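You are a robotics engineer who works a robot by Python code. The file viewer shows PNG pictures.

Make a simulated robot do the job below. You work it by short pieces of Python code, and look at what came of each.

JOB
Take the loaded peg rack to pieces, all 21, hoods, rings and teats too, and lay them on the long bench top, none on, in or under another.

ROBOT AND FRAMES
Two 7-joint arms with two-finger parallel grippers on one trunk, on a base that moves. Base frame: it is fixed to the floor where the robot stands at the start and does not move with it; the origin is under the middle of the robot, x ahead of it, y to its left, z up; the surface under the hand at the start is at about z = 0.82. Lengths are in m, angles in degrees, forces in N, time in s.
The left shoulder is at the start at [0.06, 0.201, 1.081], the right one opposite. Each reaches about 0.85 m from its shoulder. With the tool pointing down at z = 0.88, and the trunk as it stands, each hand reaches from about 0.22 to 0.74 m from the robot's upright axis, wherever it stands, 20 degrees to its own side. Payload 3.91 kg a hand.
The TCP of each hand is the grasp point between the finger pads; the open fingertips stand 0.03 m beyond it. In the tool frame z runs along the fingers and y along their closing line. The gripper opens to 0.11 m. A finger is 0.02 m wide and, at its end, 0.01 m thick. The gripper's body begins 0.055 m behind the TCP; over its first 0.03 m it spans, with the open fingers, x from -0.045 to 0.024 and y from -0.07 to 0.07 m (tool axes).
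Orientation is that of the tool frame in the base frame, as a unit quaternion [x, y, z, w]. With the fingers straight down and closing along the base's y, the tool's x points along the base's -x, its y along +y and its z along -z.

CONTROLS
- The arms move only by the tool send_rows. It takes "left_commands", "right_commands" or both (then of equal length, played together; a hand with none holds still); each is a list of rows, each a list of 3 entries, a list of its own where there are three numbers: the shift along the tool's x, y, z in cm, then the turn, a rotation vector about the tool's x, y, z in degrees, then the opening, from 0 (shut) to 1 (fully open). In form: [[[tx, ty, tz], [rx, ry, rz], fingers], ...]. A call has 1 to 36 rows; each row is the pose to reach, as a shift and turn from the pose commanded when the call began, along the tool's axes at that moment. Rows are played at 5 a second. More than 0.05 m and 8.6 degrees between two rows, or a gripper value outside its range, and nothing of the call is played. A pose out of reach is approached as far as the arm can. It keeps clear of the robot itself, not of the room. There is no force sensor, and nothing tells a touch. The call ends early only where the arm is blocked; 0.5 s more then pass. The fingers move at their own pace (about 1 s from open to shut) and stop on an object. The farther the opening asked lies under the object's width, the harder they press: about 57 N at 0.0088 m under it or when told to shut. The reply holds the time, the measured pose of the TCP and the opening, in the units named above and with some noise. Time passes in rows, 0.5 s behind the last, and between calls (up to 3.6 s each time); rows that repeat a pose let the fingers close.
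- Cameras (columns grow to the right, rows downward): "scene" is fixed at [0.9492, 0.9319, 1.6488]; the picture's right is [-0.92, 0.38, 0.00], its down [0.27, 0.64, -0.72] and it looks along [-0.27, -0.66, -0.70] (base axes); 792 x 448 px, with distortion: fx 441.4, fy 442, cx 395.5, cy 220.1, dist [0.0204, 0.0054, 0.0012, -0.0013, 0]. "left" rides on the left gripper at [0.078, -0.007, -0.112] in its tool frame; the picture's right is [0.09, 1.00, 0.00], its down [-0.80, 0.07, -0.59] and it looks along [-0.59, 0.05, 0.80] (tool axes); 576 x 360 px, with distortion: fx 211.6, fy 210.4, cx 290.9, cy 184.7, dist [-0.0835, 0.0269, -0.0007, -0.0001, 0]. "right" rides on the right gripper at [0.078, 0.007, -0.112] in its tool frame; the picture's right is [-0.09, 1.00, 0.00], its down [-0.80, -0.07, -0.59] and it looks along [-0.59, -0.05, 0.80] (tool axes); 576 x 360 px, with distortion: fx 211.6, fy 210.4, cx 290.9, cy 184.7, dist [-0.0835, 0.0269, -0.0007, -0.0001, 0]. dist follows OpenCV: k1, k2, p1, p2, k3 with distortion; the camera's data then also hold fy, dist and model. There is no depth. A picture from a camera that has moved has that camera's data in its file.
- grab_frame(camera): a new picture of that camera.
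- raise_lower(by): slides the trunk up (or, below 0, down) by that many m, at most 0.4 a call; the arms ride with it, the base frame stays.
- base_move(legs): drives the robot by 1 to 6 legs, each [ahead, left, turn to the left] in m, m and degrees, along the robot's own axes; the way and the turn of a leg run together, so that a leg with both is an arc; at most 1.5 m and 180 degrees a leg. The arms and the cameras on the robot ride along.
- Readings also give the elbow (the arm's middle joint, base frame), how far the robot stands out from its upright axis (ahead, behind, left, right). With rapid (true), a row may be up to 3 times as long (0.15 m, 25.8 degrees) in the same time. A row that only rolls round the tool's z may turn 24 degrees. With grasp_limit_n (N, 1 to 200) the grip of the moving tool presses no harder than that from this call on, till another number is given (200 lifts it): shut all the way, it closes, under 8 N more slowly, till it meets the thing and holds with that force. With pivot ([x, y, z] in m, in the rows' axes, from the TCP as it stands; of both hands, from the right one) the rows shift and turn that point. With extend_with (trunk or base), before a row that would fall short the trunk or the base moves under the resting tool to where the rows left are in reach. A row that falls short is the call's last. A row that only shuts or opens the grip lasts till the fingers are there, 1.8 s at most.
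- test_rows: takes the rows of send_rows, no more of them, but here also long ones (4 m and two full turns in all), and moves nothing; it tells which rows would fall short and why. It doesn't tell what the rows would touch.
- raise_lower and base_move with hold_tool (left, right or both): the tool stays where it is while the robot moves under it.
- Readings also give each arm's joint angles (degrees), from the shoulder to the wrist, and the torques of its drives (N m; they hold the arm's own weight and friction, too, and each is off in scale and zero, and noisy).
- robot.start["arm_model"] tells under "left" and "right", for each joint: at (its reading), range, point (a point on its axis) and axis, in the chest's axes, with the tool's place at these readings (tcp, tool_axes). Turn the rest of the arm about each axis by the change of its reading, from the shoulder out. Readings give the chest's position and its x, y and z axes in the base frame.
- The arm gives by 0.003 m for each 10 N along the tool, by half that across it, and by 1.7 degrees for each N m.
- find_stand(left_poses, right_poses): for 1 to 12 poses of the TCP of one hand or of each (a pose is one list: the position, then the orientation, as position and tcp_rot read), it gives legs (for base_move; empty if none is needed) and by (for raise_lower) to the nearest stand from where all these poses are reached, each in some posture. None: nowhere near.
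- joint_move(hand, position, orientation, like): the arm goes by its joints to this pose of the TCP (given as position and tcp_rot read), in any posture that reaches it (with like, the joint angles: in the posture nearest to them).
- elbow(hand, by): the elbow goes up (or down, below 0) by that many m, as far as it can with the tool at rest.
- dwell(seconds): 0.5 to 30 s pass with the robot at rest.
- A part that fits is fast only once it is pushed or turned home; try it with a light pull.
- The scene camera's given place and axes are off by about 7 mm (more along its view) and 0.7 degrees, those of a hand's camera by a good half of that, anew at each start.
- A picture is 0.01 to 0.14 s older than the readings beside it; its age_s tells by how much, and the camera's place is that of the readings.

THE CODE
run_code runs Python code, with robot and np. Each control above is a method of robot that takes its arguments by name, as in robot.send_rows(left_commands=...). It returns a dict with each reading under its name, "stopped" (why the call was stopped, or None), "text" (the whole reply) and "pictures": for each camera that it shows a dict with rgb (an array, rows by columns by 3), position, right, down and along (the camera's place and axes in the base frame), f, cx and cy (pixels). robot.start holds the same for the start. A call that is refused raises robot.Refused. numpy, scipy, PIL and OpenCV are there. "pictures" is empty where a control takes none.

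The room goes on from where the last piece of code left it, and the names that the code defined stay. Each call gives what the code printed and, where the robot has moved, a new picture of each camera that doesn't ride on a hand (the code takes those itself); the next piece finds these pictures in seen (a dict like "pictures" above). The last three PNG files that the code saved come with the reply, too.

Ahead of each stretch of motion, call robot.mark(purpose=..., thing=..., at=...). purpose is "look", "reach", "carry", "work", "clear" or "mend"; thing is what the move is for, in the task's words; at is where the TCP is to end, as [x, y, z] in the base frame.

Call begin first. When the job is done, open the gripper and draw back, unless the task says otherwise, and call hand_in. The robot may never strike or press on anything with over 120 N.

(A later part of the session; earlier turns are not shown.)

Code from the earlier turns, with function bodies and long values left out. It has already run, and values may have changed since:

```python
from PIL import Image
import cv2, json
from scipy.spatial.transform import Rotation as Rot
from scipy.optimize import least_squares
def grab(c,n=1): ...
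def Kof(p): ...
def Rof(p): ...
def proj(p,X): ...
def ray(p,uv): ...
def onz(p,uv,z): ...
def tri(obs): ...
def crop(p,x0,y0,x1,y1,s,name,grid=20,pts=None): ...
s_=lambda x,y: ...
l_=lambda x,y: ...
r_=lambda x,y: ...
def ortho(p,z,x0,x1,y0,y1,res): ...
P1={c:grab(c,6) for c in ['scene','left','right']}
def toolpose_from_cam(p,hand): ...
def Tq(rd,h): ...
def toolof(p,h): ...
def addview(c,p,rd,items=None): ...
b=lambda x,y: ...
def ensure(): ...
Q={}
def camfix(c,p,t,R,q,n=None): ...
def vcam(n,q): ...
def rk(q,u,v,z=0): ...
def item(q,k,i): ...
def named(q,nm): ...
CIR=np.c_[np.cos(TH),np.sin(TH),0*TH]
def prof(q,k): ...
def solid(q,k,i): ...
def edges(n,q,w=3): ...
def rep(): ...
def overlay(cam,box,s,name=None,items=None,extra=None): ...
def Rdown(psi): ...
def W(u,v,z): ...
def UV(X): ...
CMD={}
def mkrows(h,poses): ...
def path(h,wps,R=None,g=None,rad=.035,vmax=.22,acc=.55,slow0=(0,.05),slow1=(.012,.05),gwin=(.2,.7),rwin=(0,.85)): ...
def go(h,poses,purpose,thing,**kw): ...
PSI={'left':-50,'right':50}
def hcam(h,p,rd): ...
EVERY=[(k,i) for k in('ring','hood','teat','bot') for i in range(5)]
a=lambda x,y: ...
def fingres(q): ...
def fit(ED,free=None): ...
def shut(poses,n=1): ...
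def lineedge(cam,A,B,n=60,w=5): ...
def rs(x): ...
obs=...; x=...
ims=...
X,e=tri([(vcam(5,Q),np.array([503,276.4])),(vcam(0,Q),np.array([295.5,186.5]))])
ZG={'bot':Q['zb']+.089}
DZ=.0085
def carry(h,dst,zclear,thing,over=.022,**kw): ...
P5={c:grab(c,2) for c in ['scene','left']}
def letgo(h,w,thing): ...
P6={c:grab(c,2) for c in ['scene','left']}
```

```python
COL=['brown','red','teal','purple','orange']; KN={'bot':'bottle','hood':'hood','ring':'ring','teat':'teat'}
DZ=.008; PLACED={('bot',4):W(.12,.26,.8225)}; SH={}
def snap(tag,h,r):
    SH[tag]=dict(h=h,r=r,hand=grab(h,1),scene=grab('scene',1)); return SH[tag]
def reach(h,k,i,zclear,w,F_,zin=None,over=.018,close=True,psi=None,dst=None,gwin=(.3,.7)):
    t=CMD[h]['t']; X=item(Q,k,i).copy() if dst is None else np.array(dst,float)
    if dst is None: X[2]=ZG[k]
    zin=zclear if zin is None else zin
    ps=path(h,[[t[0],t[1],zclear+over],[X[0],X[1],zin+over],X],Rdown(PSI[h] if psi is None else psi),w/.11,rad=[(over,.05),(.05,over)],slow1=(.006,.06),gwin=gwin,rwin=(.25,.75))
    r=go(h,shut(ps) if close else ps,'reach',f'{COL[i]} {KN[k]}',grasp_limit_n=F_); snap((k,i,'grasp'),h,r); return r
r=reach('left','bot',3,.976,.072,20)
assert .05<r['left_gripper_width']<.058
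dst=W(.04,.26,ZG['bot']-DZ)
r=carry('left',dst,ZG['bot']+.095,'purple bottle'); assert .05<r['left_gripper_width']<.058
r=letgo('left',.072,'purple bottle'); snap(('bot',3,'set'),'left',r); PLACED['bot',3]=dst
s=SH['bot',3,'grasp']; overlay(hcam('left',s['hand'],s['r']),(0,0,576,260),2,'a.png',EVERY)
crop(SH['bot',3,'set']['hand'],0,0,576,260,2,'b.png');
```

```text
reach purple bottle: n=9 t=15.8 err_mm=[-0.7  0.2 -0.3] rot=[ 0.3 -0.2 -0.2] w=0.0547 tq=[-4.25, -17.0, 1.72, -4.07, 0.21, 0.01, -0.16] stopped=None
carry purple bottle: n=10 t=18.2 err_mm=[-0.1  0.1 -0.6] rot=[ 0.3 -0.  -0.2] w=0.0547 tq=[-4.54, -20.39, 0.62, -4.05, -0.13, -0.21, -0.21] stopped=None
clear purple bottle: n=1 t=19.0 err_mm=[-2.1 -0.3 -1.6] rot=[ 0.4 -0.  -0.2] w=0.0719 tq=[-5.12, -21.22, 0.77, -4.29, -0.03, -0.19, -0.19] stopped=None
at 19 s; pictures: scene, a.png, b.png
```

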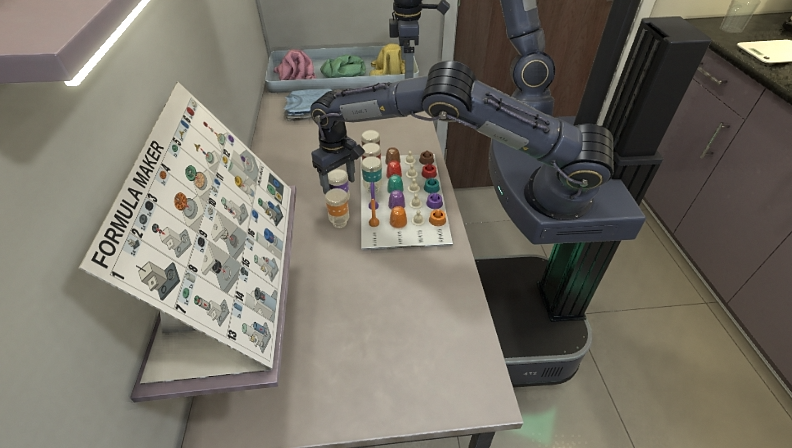

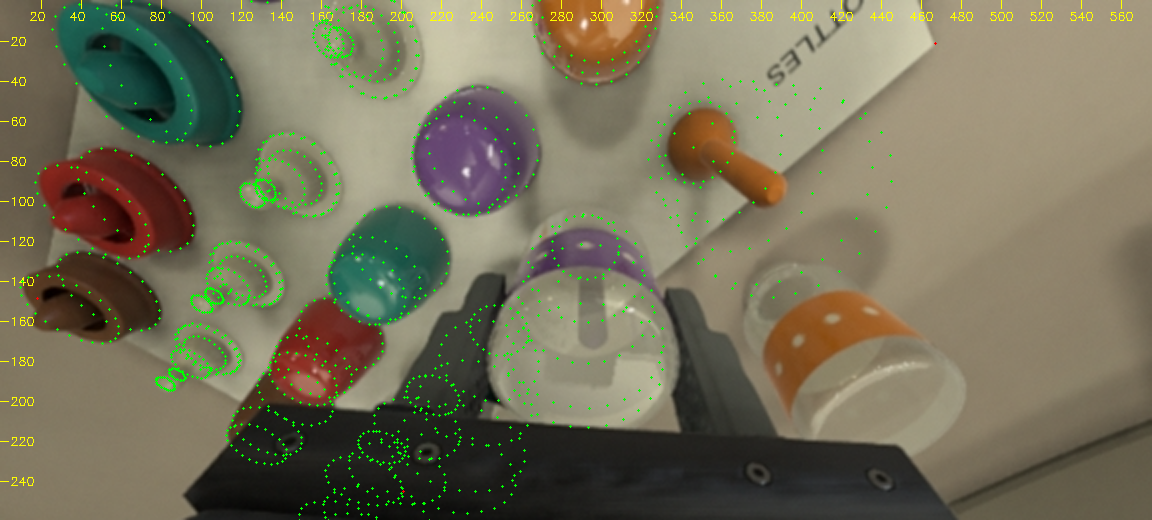

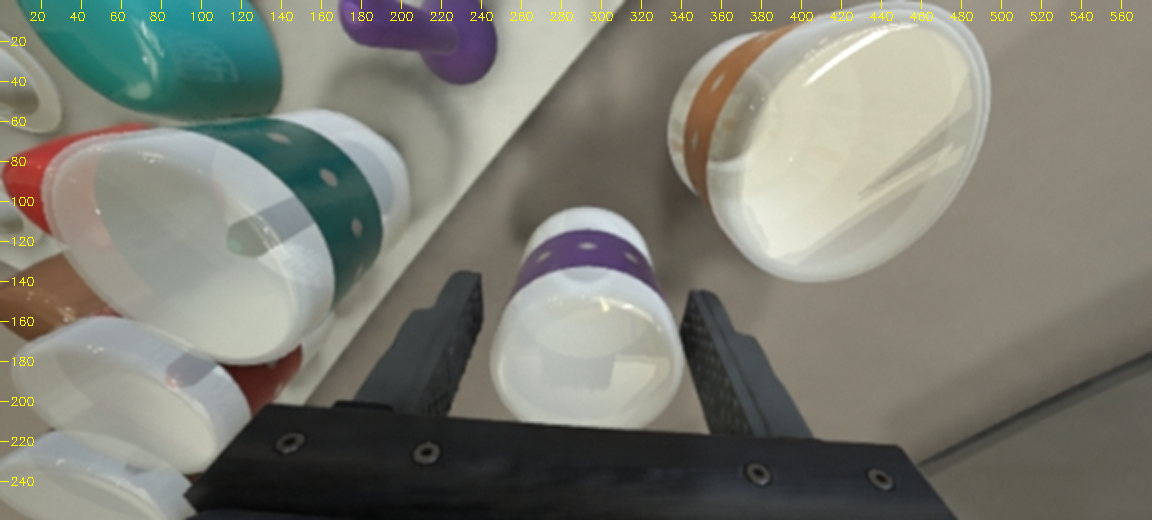

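```python
s=SH['bot',3,'grasp']; cA=hcam('left',s['hand'],s['r']); r5=None
cB=camfix('left',P5['left'],*toolof(P5['left'],'left'),Q)
X,e=tri([(cA,np.array([388,95.])),(cB,np.array([162.5,34])),(vcam(0,Q),np.array([498/6+289.5,476/6+119.5]))]); print('peg top',UV(X),X[2]-Q['zb'],e)
cam=camfix('left',P1['left'],np.zeros(3),np.eye(3),Q)
for uv in [(406,170.5),(396,167.5),(383,148),(440,214),(173,152.5),(184,151),(199,134.5)]:
    d=ray(cam,uv)[0]; print(uv,(cam['position']+d*(0.009-cam['position'][0])/d[0]).round(4))
OB={}
def cloud(c,pf):
    o=[]
    for (r0,z0),(r1,z1) in zip(pf[:-1],pf[1:]):
        for s in np.linspace(0,1,max(2,int(np.hypot(z1-z0,r1-r0)/.003)+1)): o.append(c+CIR[::2]*(r0+(r1-r0)*s)+[0,0,z0+(z1-z0)*s])
    return np.vstack(o)
SHAPE={'bot':[(.017,0),(.017,.015),(.027,.03),(.027,.1),(0,.1)],'hood':[(.0233,0),(.019,.032),(.016,.041),(.008,.045),(0,.045)],'ring':[(.023,0),(.019,.0202),(.012,.0202)],'teat':[(.0175,0),(.0175,.003),(.012,.004),(.011,.015),(.005,.025),(.005,.038)]}
PEG={'bot':[(.013,0),(.013,.01),(.005,.018),(.005,.09)],'hood':[(.019,0),(.019,.012),(.006,.025),(.006,.04)],'ring':[(.013,0),(.01,.022),(.004,.032)],'teat':[(.009,0),(.009,.012),(.003,.026)]}
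def obstacles(skip=None):
    O={}
    for k,i in EVERY:
        c=item(Q,k,i)
        if (k,i) in PLACED or (k,i)==skip or k=='ring': O[k,i,'peg']=cloud(c,PEG[k])
        if (k,i)==skip: continue
        if (k,i) in PLACED: c=np.r_[PLACED[k,i][:2],.8225]
        O[k,i]=cloud(c,SHAPE[k])
    return O
def boxd(Pt,lo,hi): return np.linalg.norm(np.maximum(np.maximum(lo-Pt,Pt-hi),0),axis=1)
def clearance(start,poses,held=None,ignore=(),wheld=None):
    O=obstacles(held); names=[n for n in O if n not in ignore]; Pt=np.vstack([O[n] for n in names]); idx=np.concatenate([[j]*len(O[n]) for j,n in enumerate(names)])
    seq=[(start['t'],start['R'],start['g'])]+list(poses); best={}
    for (t0,R0,g0),(t1,R1,g1) in zip(seq[:-1],seq[1:]):
        for s in (.25,.5,.75,1):
            t=t0+(t1-t0)*s; R=R0@Rot.from_rotvec(Rot.from_matrix(R0.T@R1).as_rotvec()*s).as_matrix(); w=(max(g0,g1)*.11 if wheld is None else wheld)/2
            Lc=(Pt-t)@R; A=Lc.copy(); A[:,1]=abs(A[:,1])
            D={'finger':np.minimum(boxd(A,np.array([-.01,w,-.055]),np.array([.01,w+.011,.03])),boxd(A,np.array([-.011,w,-.055]),np.array([.011,w+.017,.008]))),
               'body':np.minimum(boxd(Lc,np.array([-.045,-.07,-.2]),np.array([.024,.07,-.055])),boxd(Lc,np.array([.02,-.03,-.15]),np.array([.105,.03,-.09])))}
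            if held is not None:
                k=held[0]; zb_=ZG[k]-Q['zb']; rr=max(r_ for r_,_ in SHAPE[k]); hh=SHAPE[k][-1][1]
                d=np.hypot(np.maximum(np.hypot(Lc[:,0],Lc[:,1])-rr,0),np.maximum(np.maximum(Lc[:,2]-zb_,zb_-hh-Lc[:,2]),0))
                if np.linalg.norm((t-seq[0][0])[:2])<.002: d[idx==names.index(held+('peg',))]=1
                D['held']=d
            for nm,d in D.items():
                j=d.argmin()
                if nm not in best or d[j]<best[nm][0]: best[nm]=(round(float(d[j]),4),names[idx[j]])
    return best
ZG.update(hood=Q['zb']+.03+.017,ring=Q['zb']+.03+.005,teat=Q['zb']+.03+.006)
def reachpath(h,k,i,zclear,w,zin=None,over=.018,psi=None,gwin=(.3,.7),dz=0):
    t=CMD[h]['t']; X=item(Q,k,i).copy(); X[2]=ZG[k]+dz; zin=zclear if zin is None else zin
    return path(h,[[t[0],t[1],zclear+over],[X[0],X[1],zin+over],X],Rdown(PSI[h] if psi is None else psi),w/.11,rad=[(over,.05),(.05,over)],slow1=(.006,.06),gwin=gwin,rwin=(.25,.75))
ps=reachpath('left','hood',4,.976,.059); print(len(ps),clearance(CMD['left'],ps,ignore=[('hood',4),('bot',3)]),clearance(CMD['left'],ps))
```

```text
peg top [0.1327 0.1688 0.9139] 0.08337539110363468 [array([-0.8,  1.4]), array([-2., -3.]), array([-0.3,  0.1])]
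(406, 170.5) [0.009  0.0704 0.0012]
(396, 167.5) [0.009  0.0649 0.0038]
(383, 148) [0.009  0.066  0.0309]
(440, 214) [ 0.009   0.0708 -0.0371]
(173, 152.5) [ 0.009  -0.0702 -0.0003]
(184, 151) [ 0.009  -0.0648  0.0025]
(199, 134.5) [ 0.009  -0.0646  0.0268]
11 {'finger': (0.0135, ('teat', 4)), 'body': (0.012, ('bot', 4, 'peg'))} {'finger': (0.0086, ('hood', 4)), 'body': (0.012, ('bot', 4, 'peg'))}
at 19 s; pictures: none, as the robot has not moved
```

```python
Q['vb']=.1683; PEG['bot'][-1]=(.005,.087)
def doreach(h,k,i,ps,F_,close=True):
    r=go(h,shut(ps) if close else ps,'reach',f'{COL[i]} {KN[k]}',grasp_limit_n=F_); snap((k,i,'grasp'),h,r); return r
r=doreach('left','hood',4,ps,15)
assert .035<r['left_gripper_width']<.05
r=go('left',path('left',[CMD['left']['t']+[0,0,.012]],vmax=.03),'work','orange hood'); s2=snap('pull','left',r)
s=SH['hood',4,'grasp']
Image.fromarray(np.vstack([overlay(hcam('left',x['hand'],x['r']),(60,0,576,230),3,None,EVERY) for x in (s,s2)])).save('a.png')
```

```text
reach orange hood: n=12 t=23.3 err_mm=[-1.6  0.   2.5] rot=[ 0.3 -0.1 -0.2] w=0.0426 tq=[-3.58, -14.74, 1.32, -3.18, 0.07, -0.09, -0.17] stopped=None
work orange hood: n=3 t=24.3 err_mm=[ 0.6  1.9 -0.2] rot=[ 0.3 -0.  -0.2] w=0.0426 tq=[-3.53, -15.39, 0.99, -2.45, 0.03, -0.12, -0.19] stopped=None
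at 24 s; pictures: scene, a.png
```

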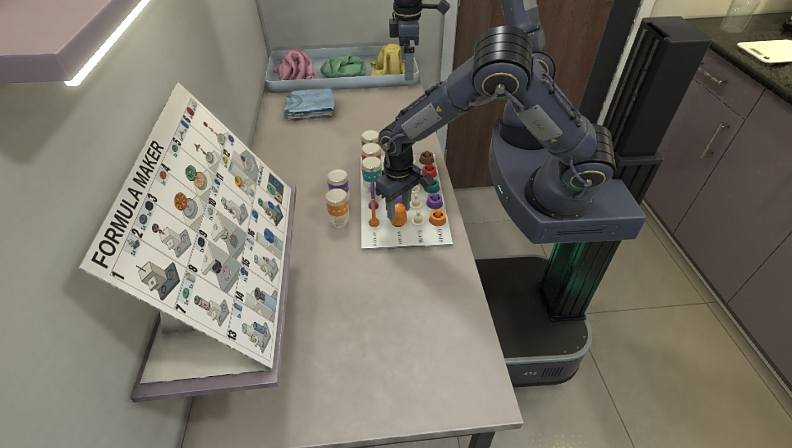

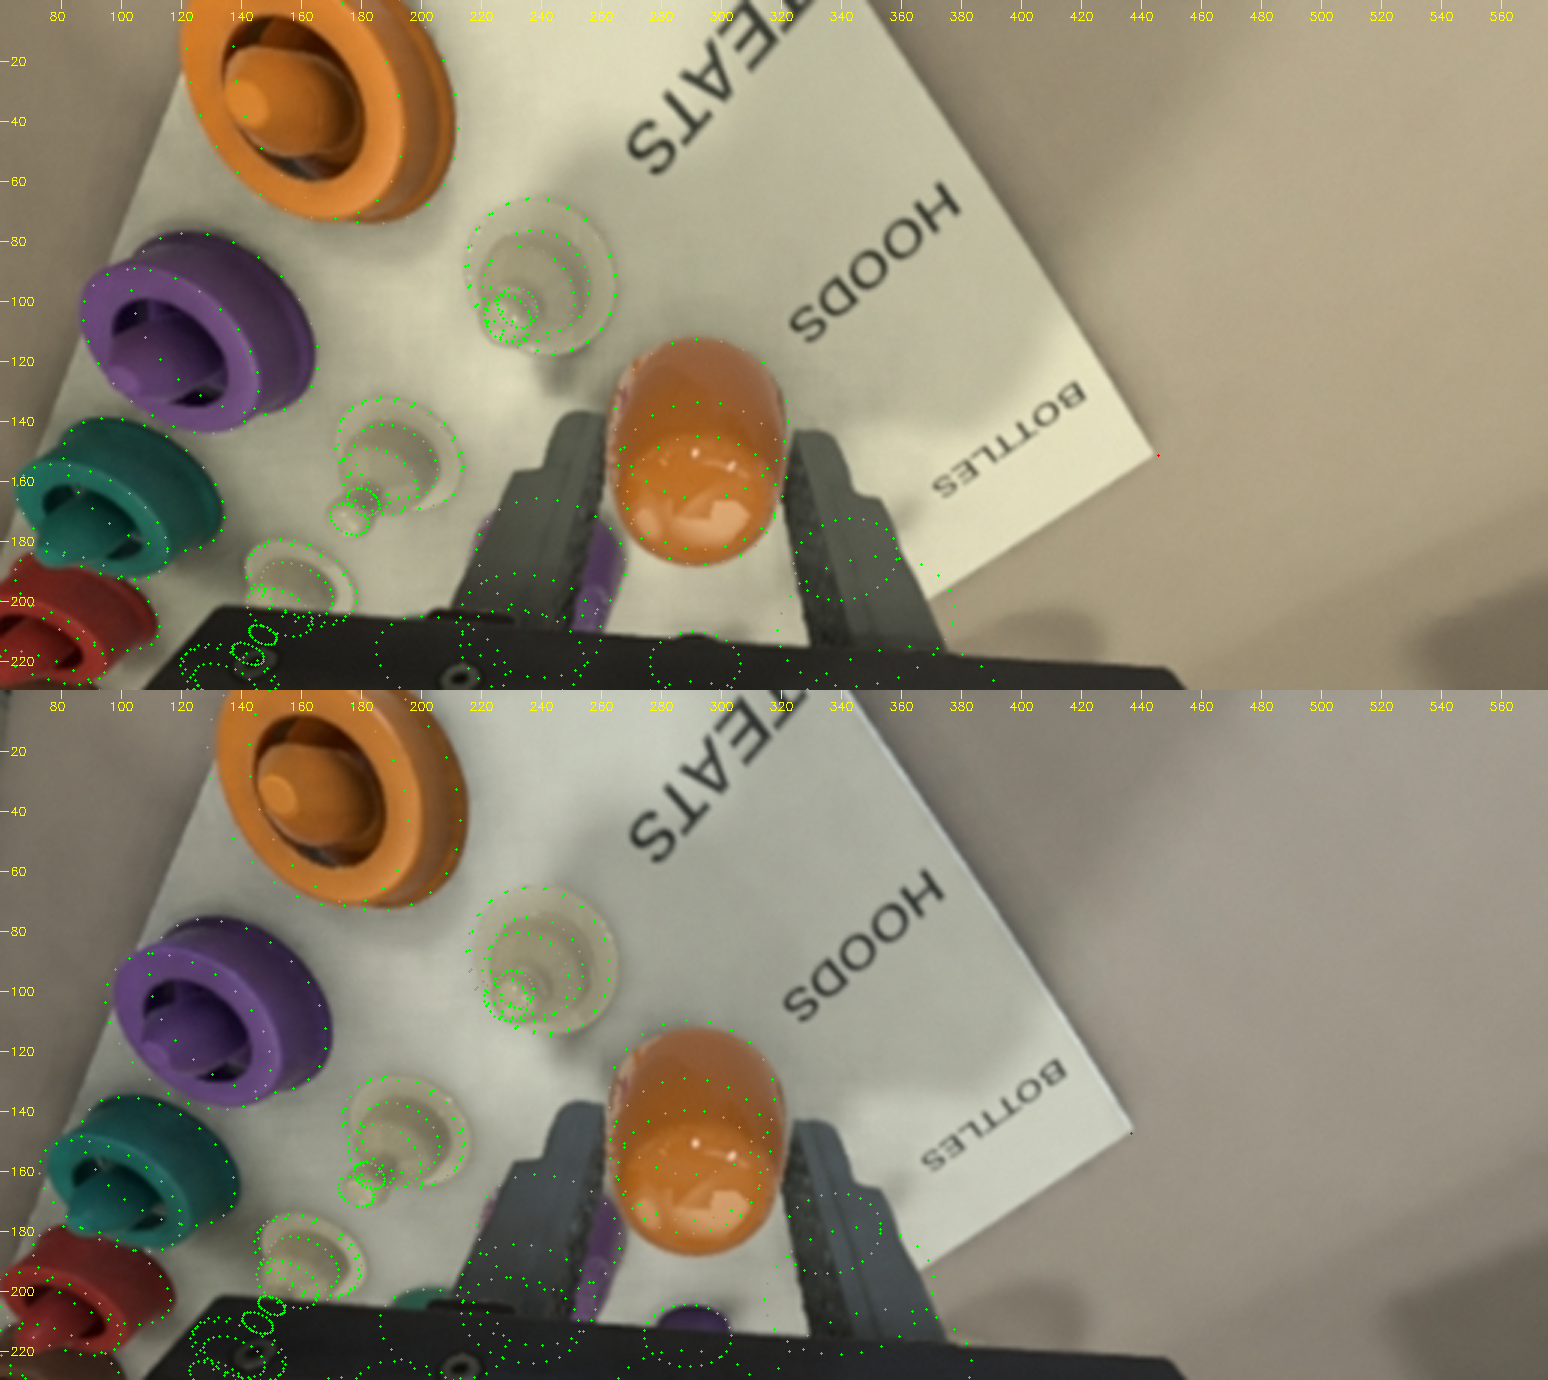

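```python
LIFT={'bot':.095,'hood':.046,'ring':.038,'teat':.034}
WOPEN={'bot':.072,'hood':.059,'ring':.060,'teat':.040}
def carrypath(h,k,u,v,over=.022,lift=None):
    t=CMD[h]['t']; dst=W(u,v,ZG[k]-DZ); top=ZG[k]+(LIFT[k] if lift is None else lift)+over
    return path(h,[[t[0],t[1],top],[dst[0],dst[1],top],dst],rad=[(over,.05),(.06,min(.06,top-dst[2]-.02))],slow1=(.008,.035))
def docarry(h,k,i,ps,wr):
    nm=f'{COL[i]} {KN[k]}'
    r=go(h,ps,'carry',nm); snap((k,i,'down'),h,r)
    assert wr[0]<r[h+'_gripper_width']<wr[1]
    r=letgo(h,WOPEN[k],nm); snap((k,i,'set'),h,r); PLACED[k,i]=ps[-1][0].copy(); return r
ps=carrypath('left','hood',.36,.14); cl=clearance(CMD['left'],ps,('hood',4),wheld=.043); print(cl)
assert min(c[0] for c in cl.values())>.007
docarry('left','hood',4,ps,(.035,.05))
Image.fromarray(np.hstack([crop(SH['hood',4,x]['hand'],220,80,370,220,5,None,10) for x in('down','set')])).save('a.png')
crop(SH['hood',4,'set']['scene'],300,140,500,340,5,'b.png');
```

```text
{'finger': (0.0155, ('hood', 4, 'peg')), 'body': (0.03, ('bot', 4, 'peg')), 'held': (0.0173, ('hood', 4, 'peg'))}
carry orange hood: n=11 t=26.8 err_mm=[ 0.6 -0.1  0.8] rot=[ 0.2  0.1 -0.1] w=0.0426 tq=[-2.92, -15.53, 0.33, -3.29, -0.11, -0.24, -0.22] stopped=None
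clear orange hood: n=1 t=27.8 err_mm=[-1.  -0.6 -0.6] rot=[ 0.2  0.1 -0.1] w=0.0584 tq=[-4.29, -17.52, 0.89, -3.12, 0.0, -0.09, -0.16] stopped=None
at 28 s; pictures: scene, a.png, b.png
```

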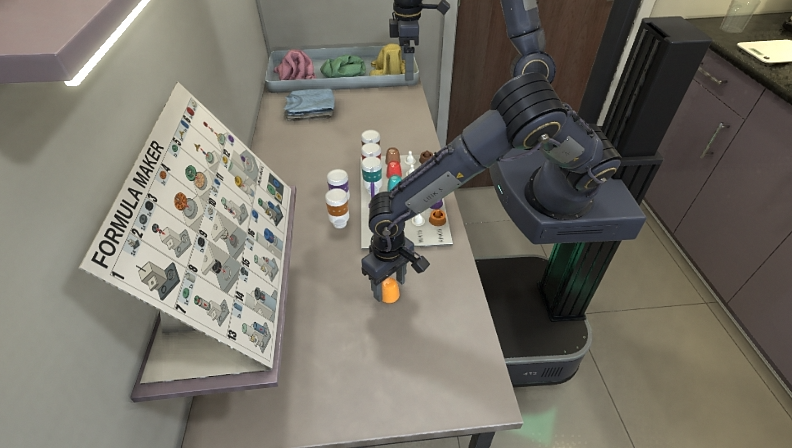

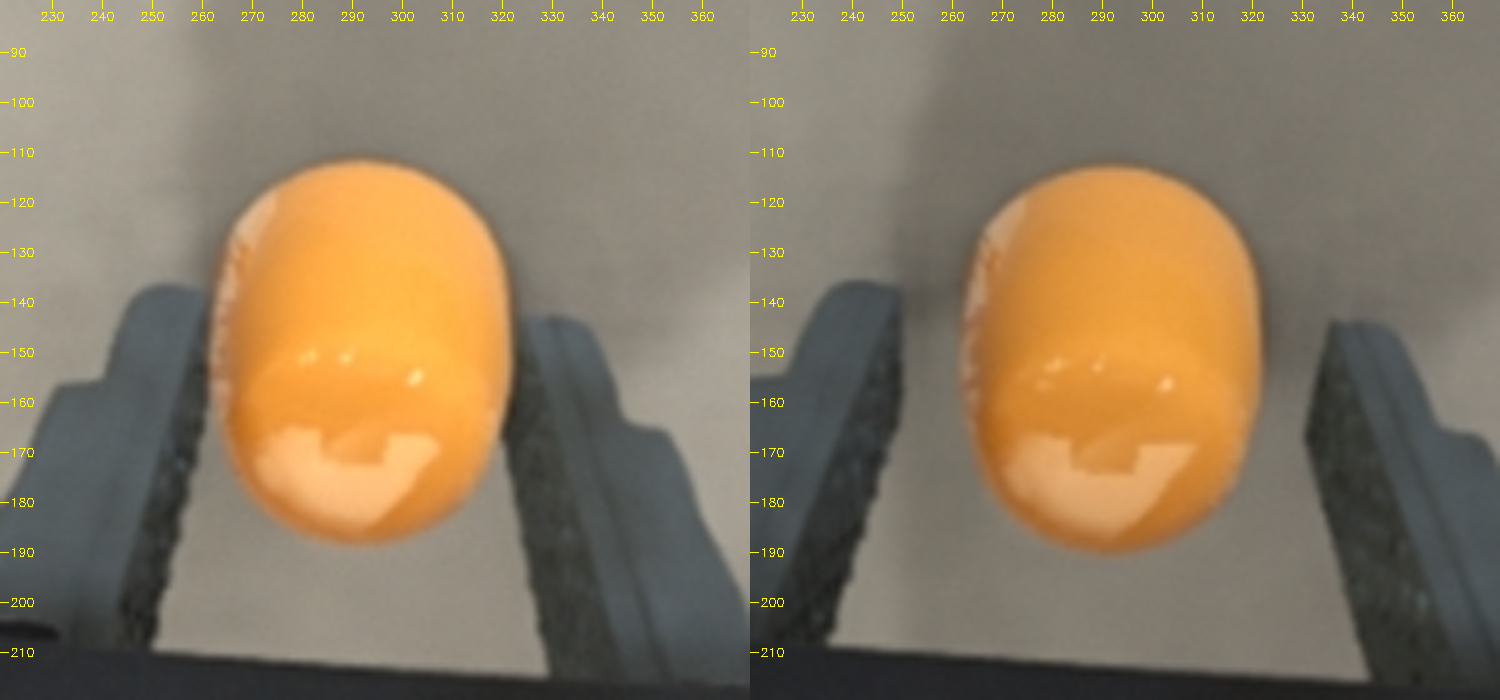

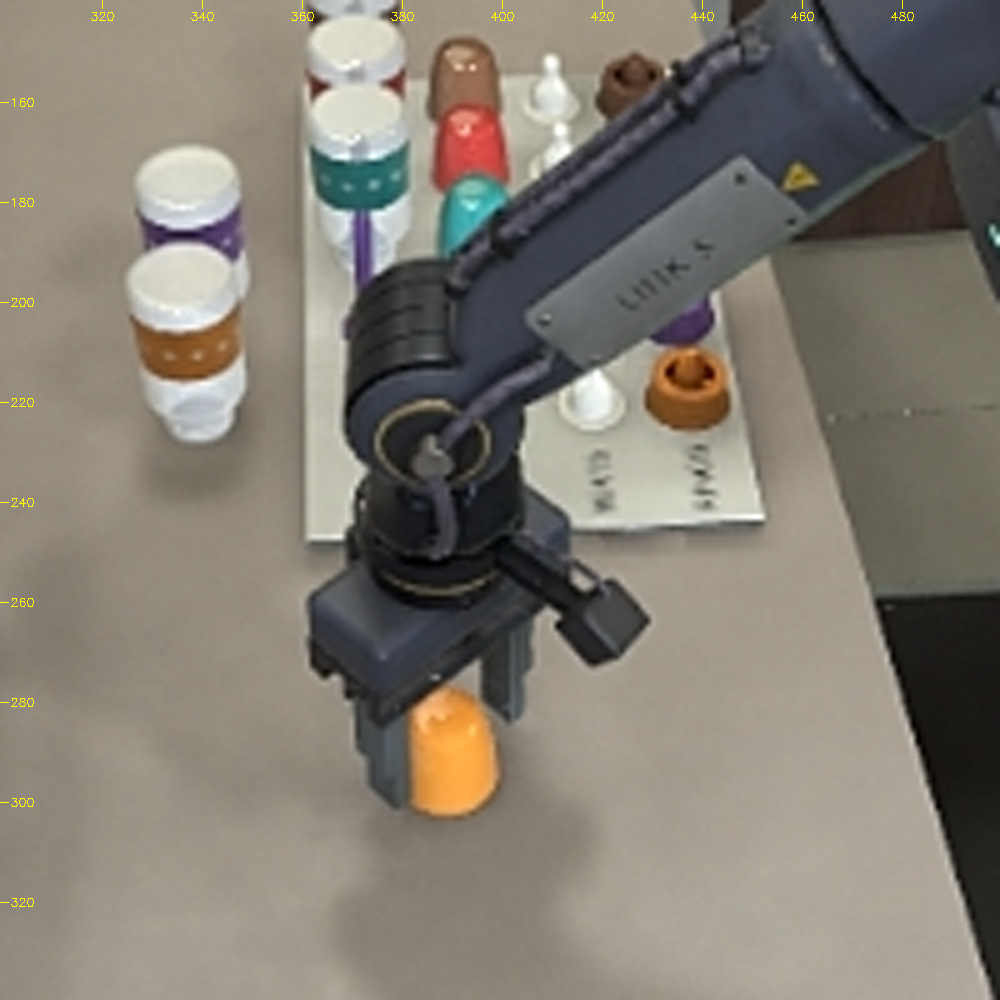

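```python
def mincl(cl): return min(c[0] for c in cl.values())
def autoreach(h,k,i,prev,zclear,zins,need=.011,**kw):
    for zin in zins:
        ps=reachpath(h,k,i,zclear,WOPEN[k],zin=zin,**kw); cl=clearance(CMD[h],ps,ignore=[(k,i),prev]); c2=clearance(CMD[h],ps)
        if mincl(cl)>=need and mincl(c2)>.0045: print('reach plan',zin,cl,c2['finger']); return ps
        print('  no',zin,cl,c2['finger'])
    raise RuntimeError('no path')
def autocarry(h,k,i,u,v,w,lifts=None,need=.009):
    for lf in (lifts or [LIFT[k],LIFT[k]+.015,LIFT[k]+.03,LIFT[k]+.045]):
        ps=carrypath(h,k,u,v,lift=lf); cl=clearance(CMD[h],ps,(k,i),wheld=w,ignore=[]); 
        c1=clearance(dict(t=ps[2][0],R=ps[2][1],g=0),[],None) if False else None
        PL=clearance(dict(t=ps[-1][0],R=ps[-1][1],g=WOPEN[k]/.11),[(ps[-1][0],ps[-1][1],WOPEN[k]/.11)],None,ignore=[(k,i)])
        if min(cl['body'][0],cl['held'][0],PL['finger'][0])>=need and (cl['finger'][0]>=need or cl['finger'][1]==(k,i,'peg')): print('carry plan',lf,cl,PL['finger']); return ps
        print('  no',lf,cl,PL)
    raise RuntimeError('no path')
WR={'bot':(.05,.058),'hood':(.036,.049),'ring':(.037,.048),'teat':(.012,.03)}; FG={'bot':20,'hood':15,'ring':15,'teat':10}
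def cycle(h,k,i,prev,zclear,zins,u,v,**kw):
    r=doreach(h,k,i,autoreach(h,k,i,prev,zclear,zins,**kw),FG[k]); w=r[h+'_gripper_width']; assert WR[k][0]<w<WR[k][1]
    return docarry(h,k,i,autocarry(h,k,i,u,v,w),WR[k])
def show(keys,name='a.png'):
    rows=[]
    for k,i in keys:
        g=SH[k,i,'grasp']; e=SH[k,i,'set']
        rows.append(np.hstack([overlay(hcam(g['h'],g['hand'],g['r']),(60,0,516,230),2,None,[x for x in EVERY if x not in PLACED or x==(k,i)]),crop(e['hand'],60,0,516,230,2,None)]))
    Image.fromarray(np.vstack(rows)).save(name)
cycle('left','hood',3,('hood',4),.912,[.92,.935,.95,.965],.28,.14)
show([('hood',3)])
```

```text
reach plan 0.92 {'finger': (0.0134, ('teat', 3)), 'body': (0.015, ('bot', 3, 'peg'))} (0.0086, ('hood', 3))
reach purple hood: n=12 t=32.1 err_mm=[0.2 0.5 0.1] rot=[ 0.  -0.  -0.1] w=0.0428 tq=[-3.56, -15.28, 0.76, -3.07, 0.0, 0.0, -0.2] stopped=None
carry plan 0.046 {'finger': (0.0079, ('hood', 3, 'peg')), 'body': (0.0185, ('bot', 3, 'peg')), 'held': (0.0125, ('teat', 3))} (0.0313, ('hood', 4))
carry purple hood: n=10 t=34.5 err_mm=[-0.6  1.4  0.1] rot=[ 0.1  0.1 -0.1] w=0.0428 tq=[-4.58, -16.64, 1.08, -3.17, 0.03, -0.17, -0.11] stopped=None
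clear purple hood: n=1 t=35.2 err_mm=[-0.6  1.6  0.4] rot=[ 0.1  0.1 -0.1] w=0.0586 tq=[-4.14, -16.37, 0.74, -3.04, 0.01, -0.11, -0.13] stopped=None
at 35 s; pictures: scene, a.png
```

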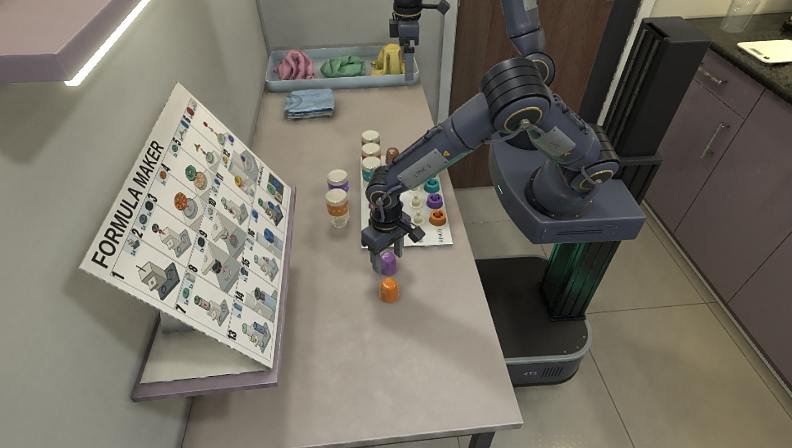

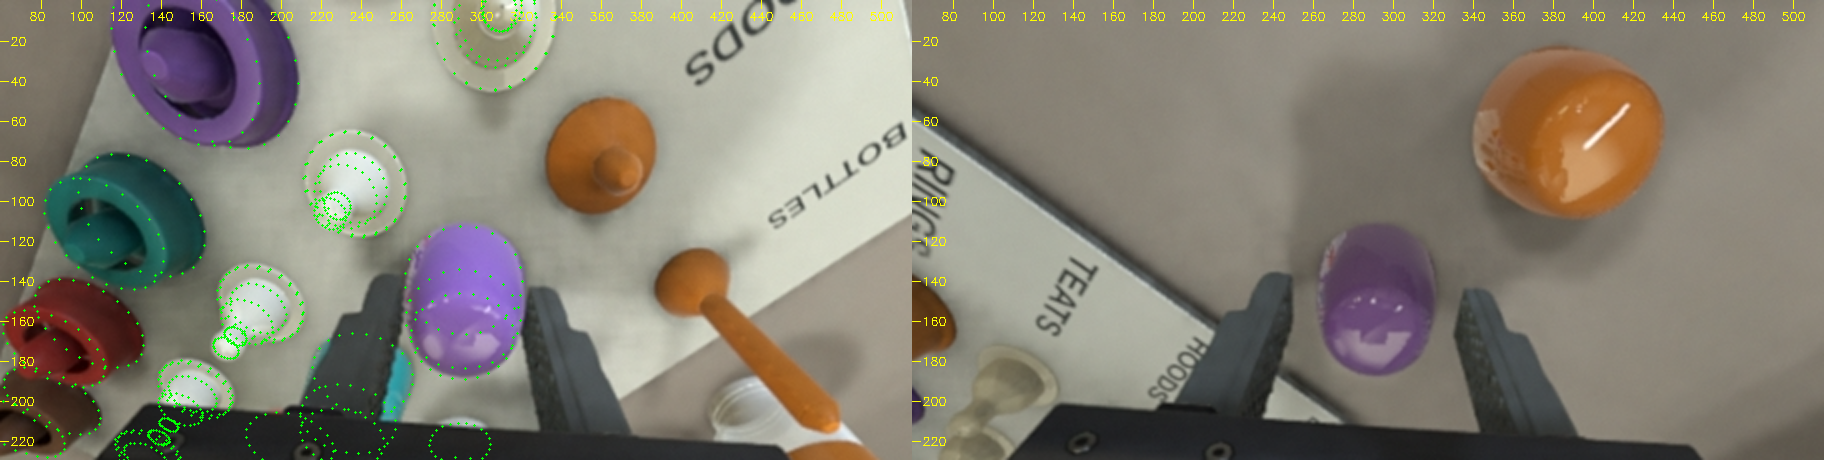

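```python
ps=autoreach('left','ring',4,('hood',3),.912,[.91,.925,.94],need=.009)
r=doreach('left','ring',4,ps,15); assert WR['ring'][0]<r['left_gripper_width']<WR['ring'][1]
r=go('left',path('left',[CMD['left']['t']+[0,0,.010]],vmax=.03),'work','orange ring'); s2=snap('pull','left',r)
s=SH['ring',4,'grasp']
Image.fromarray(np.vstack([overlay(hcam('left',x['hand'],x['r']),(60,0,576,230),3,None,[x for x in EVERY if x not in PLACED]) for x in (s,s2)])).save('a.png')
```

```text
no 0.91 {'finger': (0.0057, ('teat', 4)), 'body': (0.052, ('teat', 4))} (0.0057, ('teat', 4))
  no 0.925 {'finger': (0.0057, ('teat', 4)), 'body': (0.052, ('teat', 4))} (0.0057, ('teat', 4))
  no 0.94 {'finger': (0.0057, ('teat', 4)), 'body': (0.052, ('teat', 4))} (0.0057, ('teat', 4))
Traceback (most recent call last):
  File "code26", line 2, in <module>
    ps=autoreach('left','ring',4,('hood',3),.912,[.91,.925,.94],need=.009)
  File "code25", line 8, in autoreach
    raise RuntimeError('no path')
RuntimeError: no path
at 35 s; pictures: none, as the robot has not moved
```

```python
ps=autoreach('left','ring',4,('hood',3),.912,[.91,.925,.94],need=.009,psi=-43)
r=doreach('left','ring',4,ps,15); assert WR['ring'][0]<r['left_gripper_width']<WR['ring'][1]
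r=go('left',path('left',[CMD['left']['t']+[0,0,.010]],vmax=.03),'work','orange ring'); s2=snap('pull','left',r)
s=SH['ring',4,'grasp']
Image.fromarray(np.vstack([overlay(hcam('left',x['hand'],x['r']),(60,0,576,230),3,None,[x for x in EVERY if x not in PLACED]) for x in (s,s2)])).save('a.png')
```

```text
reach plan 0.91 {'finger': (0.01, ('teat', 4)), 'body': (0.052, ('teat', 4))} (0.0078, ('ring', 4))
reach orange ring: n=10 t=40.0 err_mm=[-0.9  0.8 -0.2] rot=[ 0.3 -0.  -0. ] w=0.0426 tq=[-2.56, -11.06, 0.01, -1.72, 0.07, -0.16, -0.21] stopped=None
work orange ring: n=2 t=40.9 err_mm=[-0.4  0.1 -0.8] rot=[ 0.3 -0.  -0.2] w=0.0426 tq=[-2.71, -12.76, 0.25, -1.74, 0.14, -0.08, -0.17] stopped=None
at 41 s; pictures: scene, a.png
```

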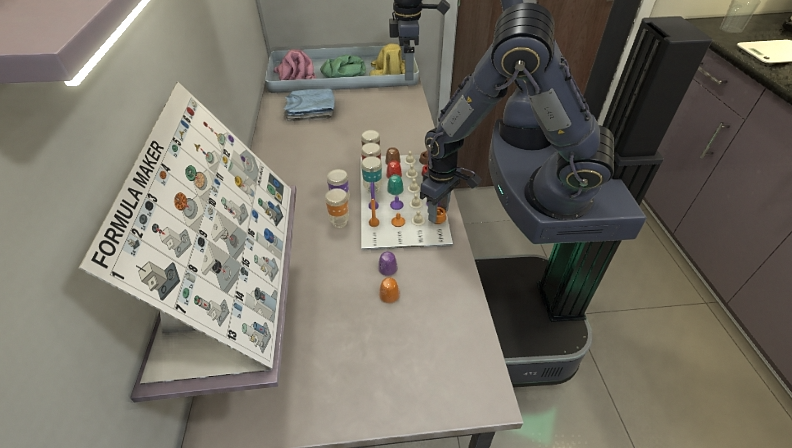

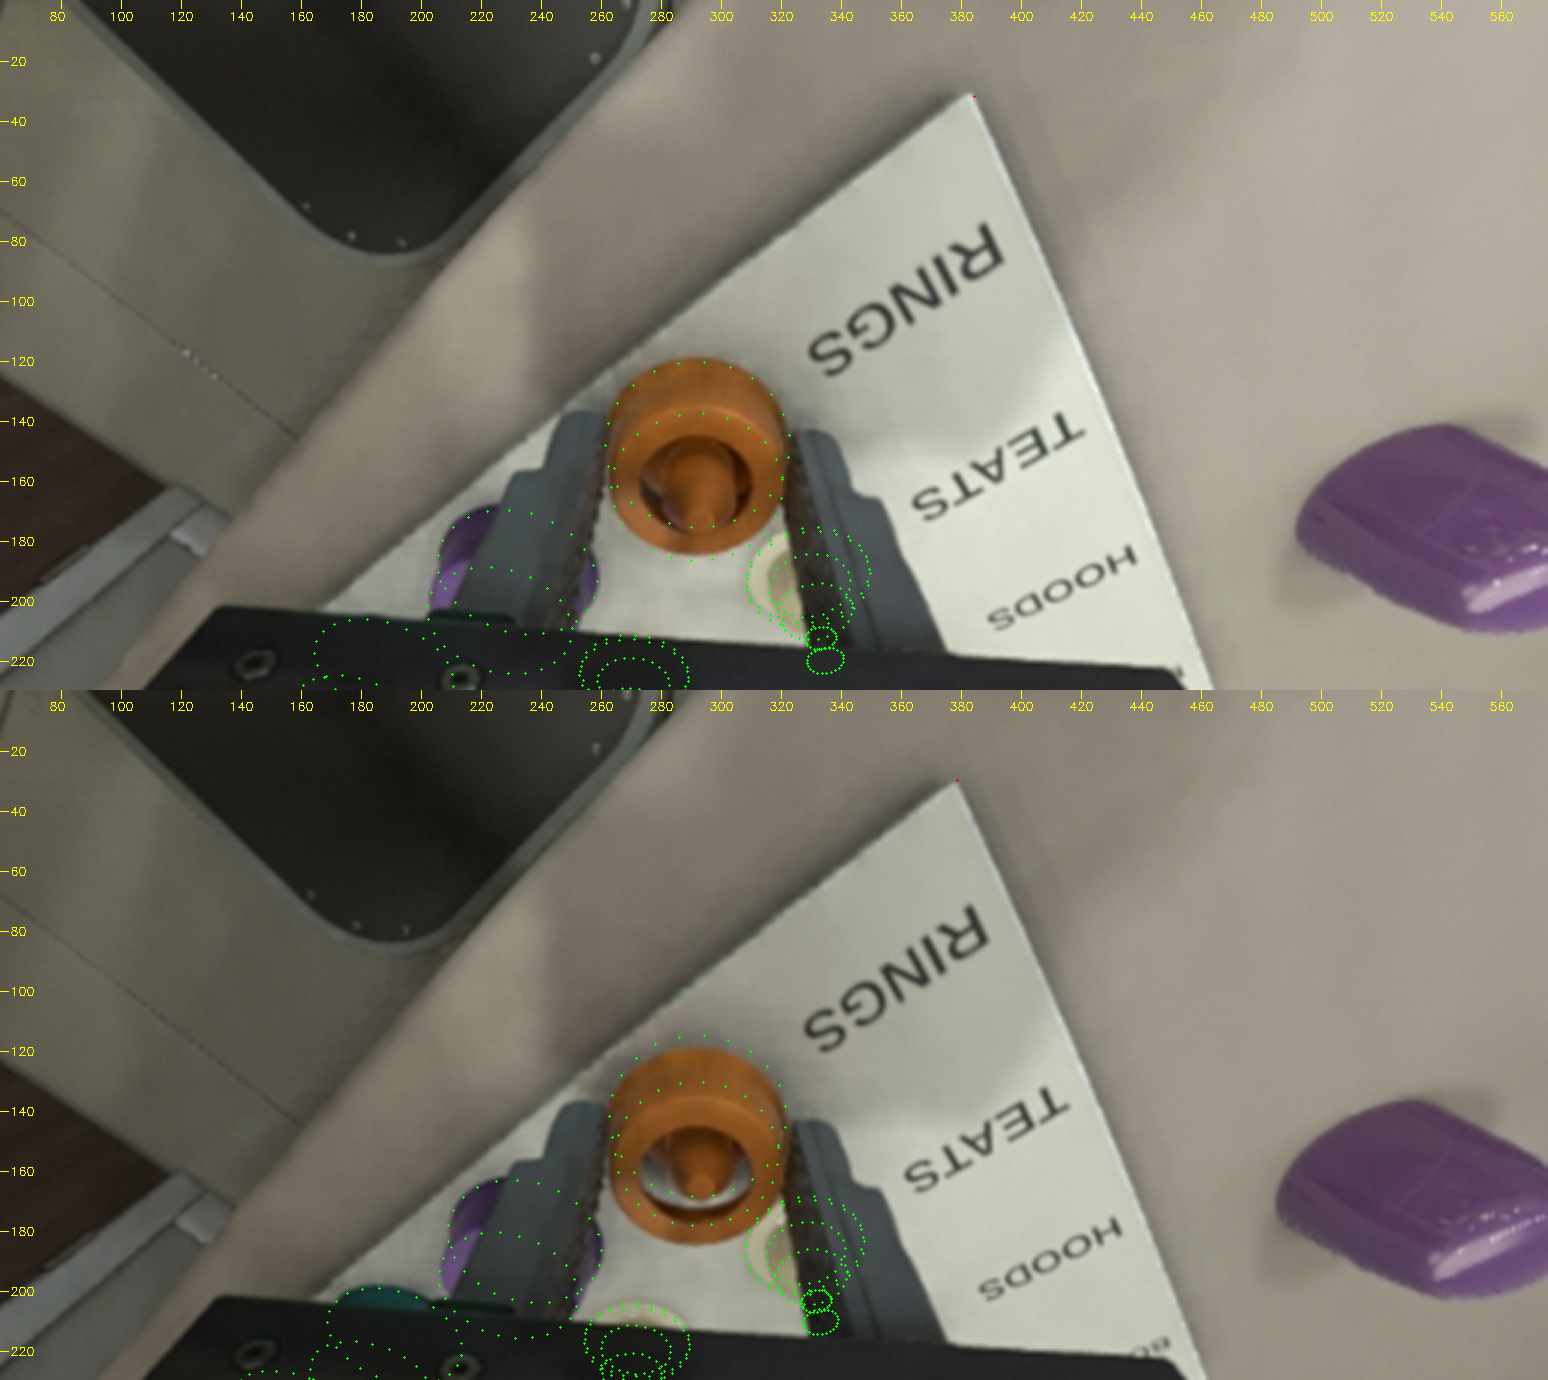

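```python
docarry('left','ring',4,autocarry('left','ring',4,.36,0.0,.0426),WR['ring'])
cycle('left','ring',3,('ring',4),.885,[.905,.92,.935],.28,0.0,need=.009,psi=-43)
show([('ring',4),('ring',3)])
```

```text
no 0.038 {'finger': (0.0108, ('ring', 4, 'peg')), 'body': (0.0653, ('teat', 4)), 'held': (0.0, ('ring', 4, 'peg'))} {'finger': (0.0831, ('hood', 4)), 'body': (0.0679, ('hood', 4))}
carry plan 0.053 {'finger': (0.0107, ('ring', 4, 'peg')), 'body': (0.0651, ('teat', 4)), 'held': (0.0148, ('teat', 4))} (0.0831, ('hood', 4))
carry orange ring: n=11 t=43.4 err_mm=[0.7 2.3 0.4] rot=[ 0.2  0.1 -0.2] w=0.0424 tq=[-2.19, -12.11, -0.01, -1.52, 0.07, -0.28, -0.15] stopped=None
clear orange ring: n=1 t=44.9 err_mm=[ 1.1  1.1 -0. ] rot=[ 0.2  0.1 -0.2] w=0.0603 tq=[-3.02, -12.42, -0.17, -1.13, -0.11, -0.2, -0.1] stopped=None
reach plan 0.905 {'finger': (0.0101, ('teat', 3)), 'body': (0.052, ('teat', 3))} (0.0078, ('ring', 3))
reach purple ring: n=12 t=49.7 err_mm=[ 0.7 -0.4 -0. ] rot=[ 0.1 -0.2 -0. ] w=0.043 tq=[-2.93, -12.82, 0.09, -1.49, 0.02, -0.12, -0.19] stopped=None
carry plan 0.038 {'finger': (0.0096, ('ring', 3, 'peg')), 'body': (0.0553, ('teat', 3)), 'held': (0.0107, ('teat', 3))} (0.0257, ('ring', 4))
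carry purple ring: n=10 t=51.9 err_mm=[-1.3  0.  -0. ] rot=[ 0.1 -0.1 -0. ] w=0.043 tq=[-3.45, -12.42, -0.45, -0.75, -0.05, -0.23, -0.08] stopped=None
clear purple ring: n=1 t=52.7 err_mm=[-1.3  0.1 -0.4] rot=[ 0.1 -0.1 -0. ] w=0.0598 tq=[-2.78, -12.15, -0.39, -1.09, 0.0, -0.11, -0.15] stopped=None
at 53 s; pictures: scene, a.png
```

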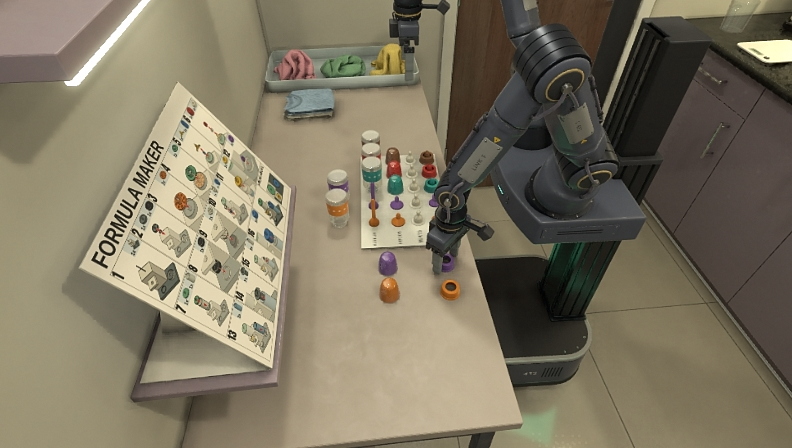

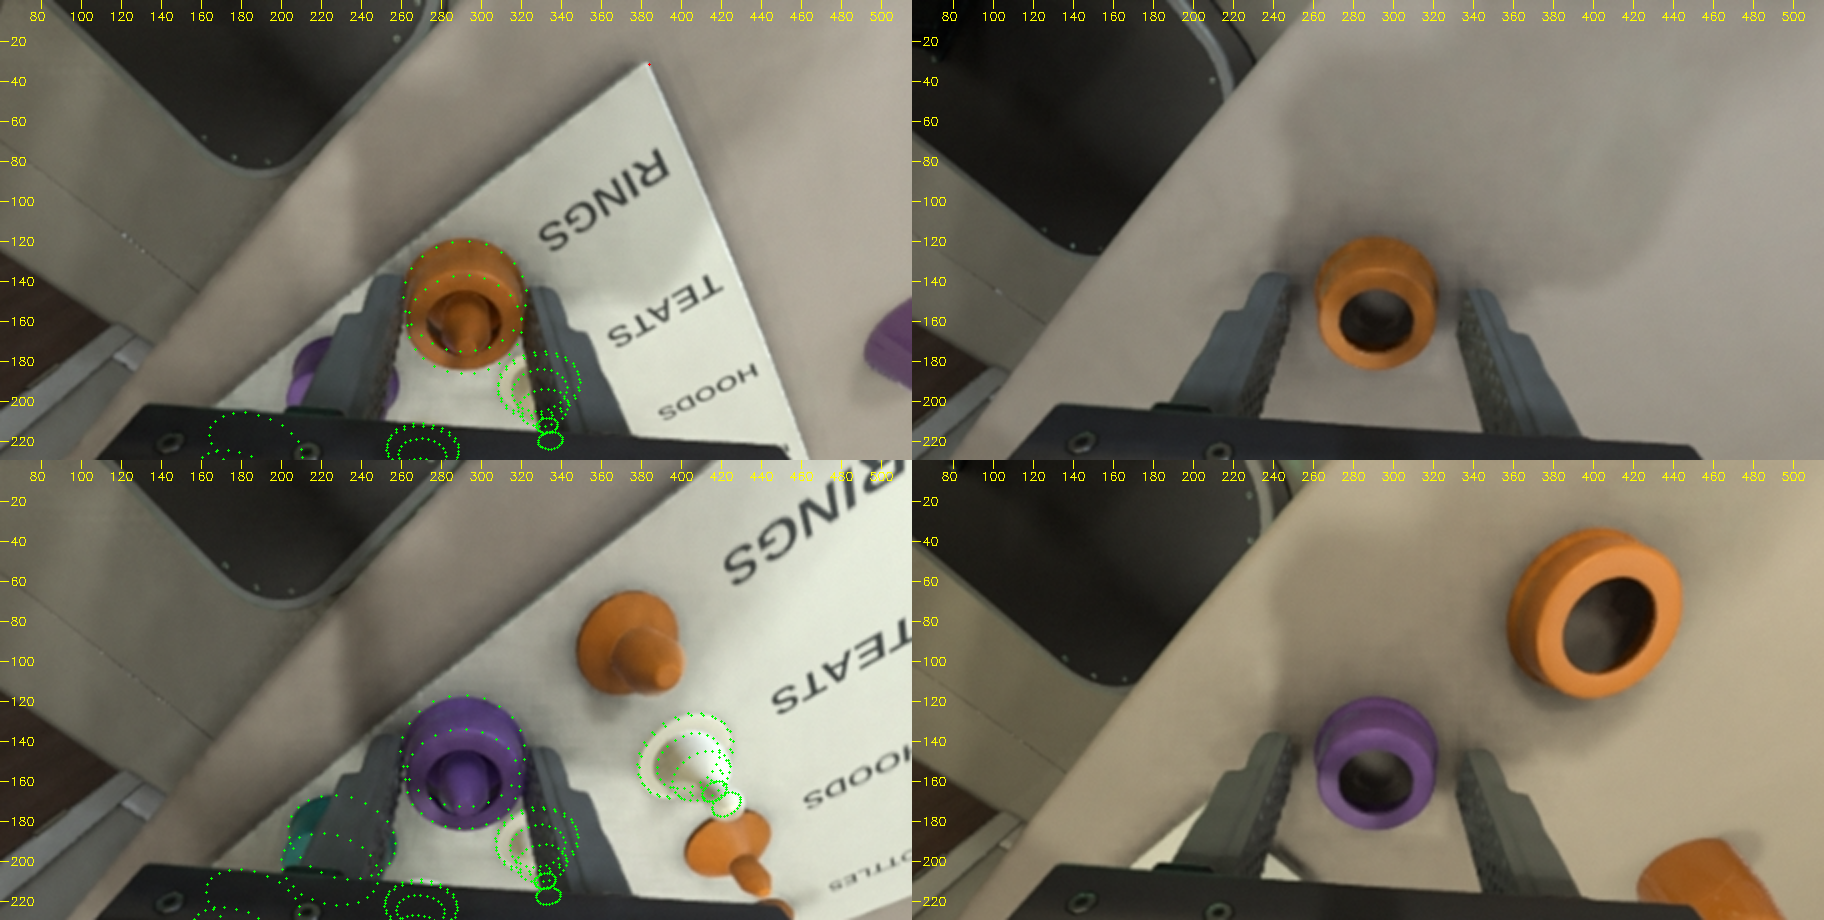

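```python
PEG['ring']=[(.018,0),(.018,.004),(.009,.012),(.009,.024),(.004,.033)]; PEG['hood']=[(.0195,0),(.0195,.005),(.006,.017),(.006,.03),(.003,.038)]
ps=autoreach('left','teat',4,('ring',3),.885,[.905,.92,.935],need=.009,psi=-33)
r=doreach('left','teat',4,ps,10); assert WR['teat'][0]<r['left_gripper_width']<WR['teat'][1]
r=go('left',path('left',[CMD['left']['t']+[0,0,.010]],vmax=.03),'work','orange column teat'); s2=snap('pull','left',r)
s=SH['teat',4,'grasp']
Image.fromarray(np.vstack([overlay(hcam('left',x['hand'],x['r']),(160,40,480,220),5,None,[x for x in EVERY if x not in PLACED and x!=('teat',4)]) for x in (s,s2)])).save('a.png')
```

```text
no 0.905 {'finger': (0.0151, ('ring', 4, 'peg')), 'body': (0.0489, ('bot', 4, 'peg'))} (0.004, ('teat', 4))
  no 0.92 {'finger': (0.0151, ('ring', 4, 'peg')), 'body': (0.0489, ('bot', 4, 'peg'))} (0.004, ('teat', 4))
  no 0.935 {'finger': (0.0151, ('ring', 4, 'peg')), 'body': (0.0489, ('bot', 4, 'peg'))} (0.004, ('teat', 4))
Traceback (most recent call last):
  File "code29", line 3, in <module>
    ps=autoreach('left','teat',4,('ring',3),.885,[.905,.92,.935],need=.009,psi=-33)
  File "code25", line 8, in autoreach
    raise RuntimeError('no path')
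RuntimeError: no path
at 53 s; pictures: none, as the robot has not moved
```

```python
WOPEN['teat']=.044; ZG['teat']=Q['zb']+.037
ps=autoreach('left','teat',4,('ring',3),.885,[.905,.92,.935],need=.009,psi=-33)
r=doreach('left','teat',4,ps,10); assert WR['teat'][0]<r['left_gripper_width']<WR['teat'][1]
r=go('left',path('left',[CMD['left']['t']+[0,0,.010]],vmax=.03),'work','orange column teat'); s2=snap('pull','left',r)
s=SH['teat',4,'grasp']
Image.fromarray(np.vstack([overlay(hcam('left',x['hand'],x['r']),(160,40,480,220),5,None,[x for x in EVERY if x not in PLACED and x!=('teat',4)]) for x in (s,s2)])).save('a.png')
```

```text
reach plan 0.905 {'finger': (0.0152, ('ring', 4, 'peg')), 'body': (0.049, ('bot', 4, 'peg'))} (0.0061, ('teat', 4))
reach orange teat: n=9 t=57.6 err_mm=[-0.4  0.6 -0.5] rot=[ 0.2  0.1 -0. ] w=0.0223 tq=[-3.8, -13.51, 0.35, -2.04, 0.08, -0.26, -0.11] stopped=None
work orange column teat: n=2 t=58.5 err_mm=[-1.2 -0.3 -1.2] rot=[ 0.2  0.1 -0. ] w=0.0224 tq=[-2.98, -13.74, 0.33, -2.38, 0.06, -0.04, -0.22] stopped=None
at 58 s; pictures: scene, a.png
```

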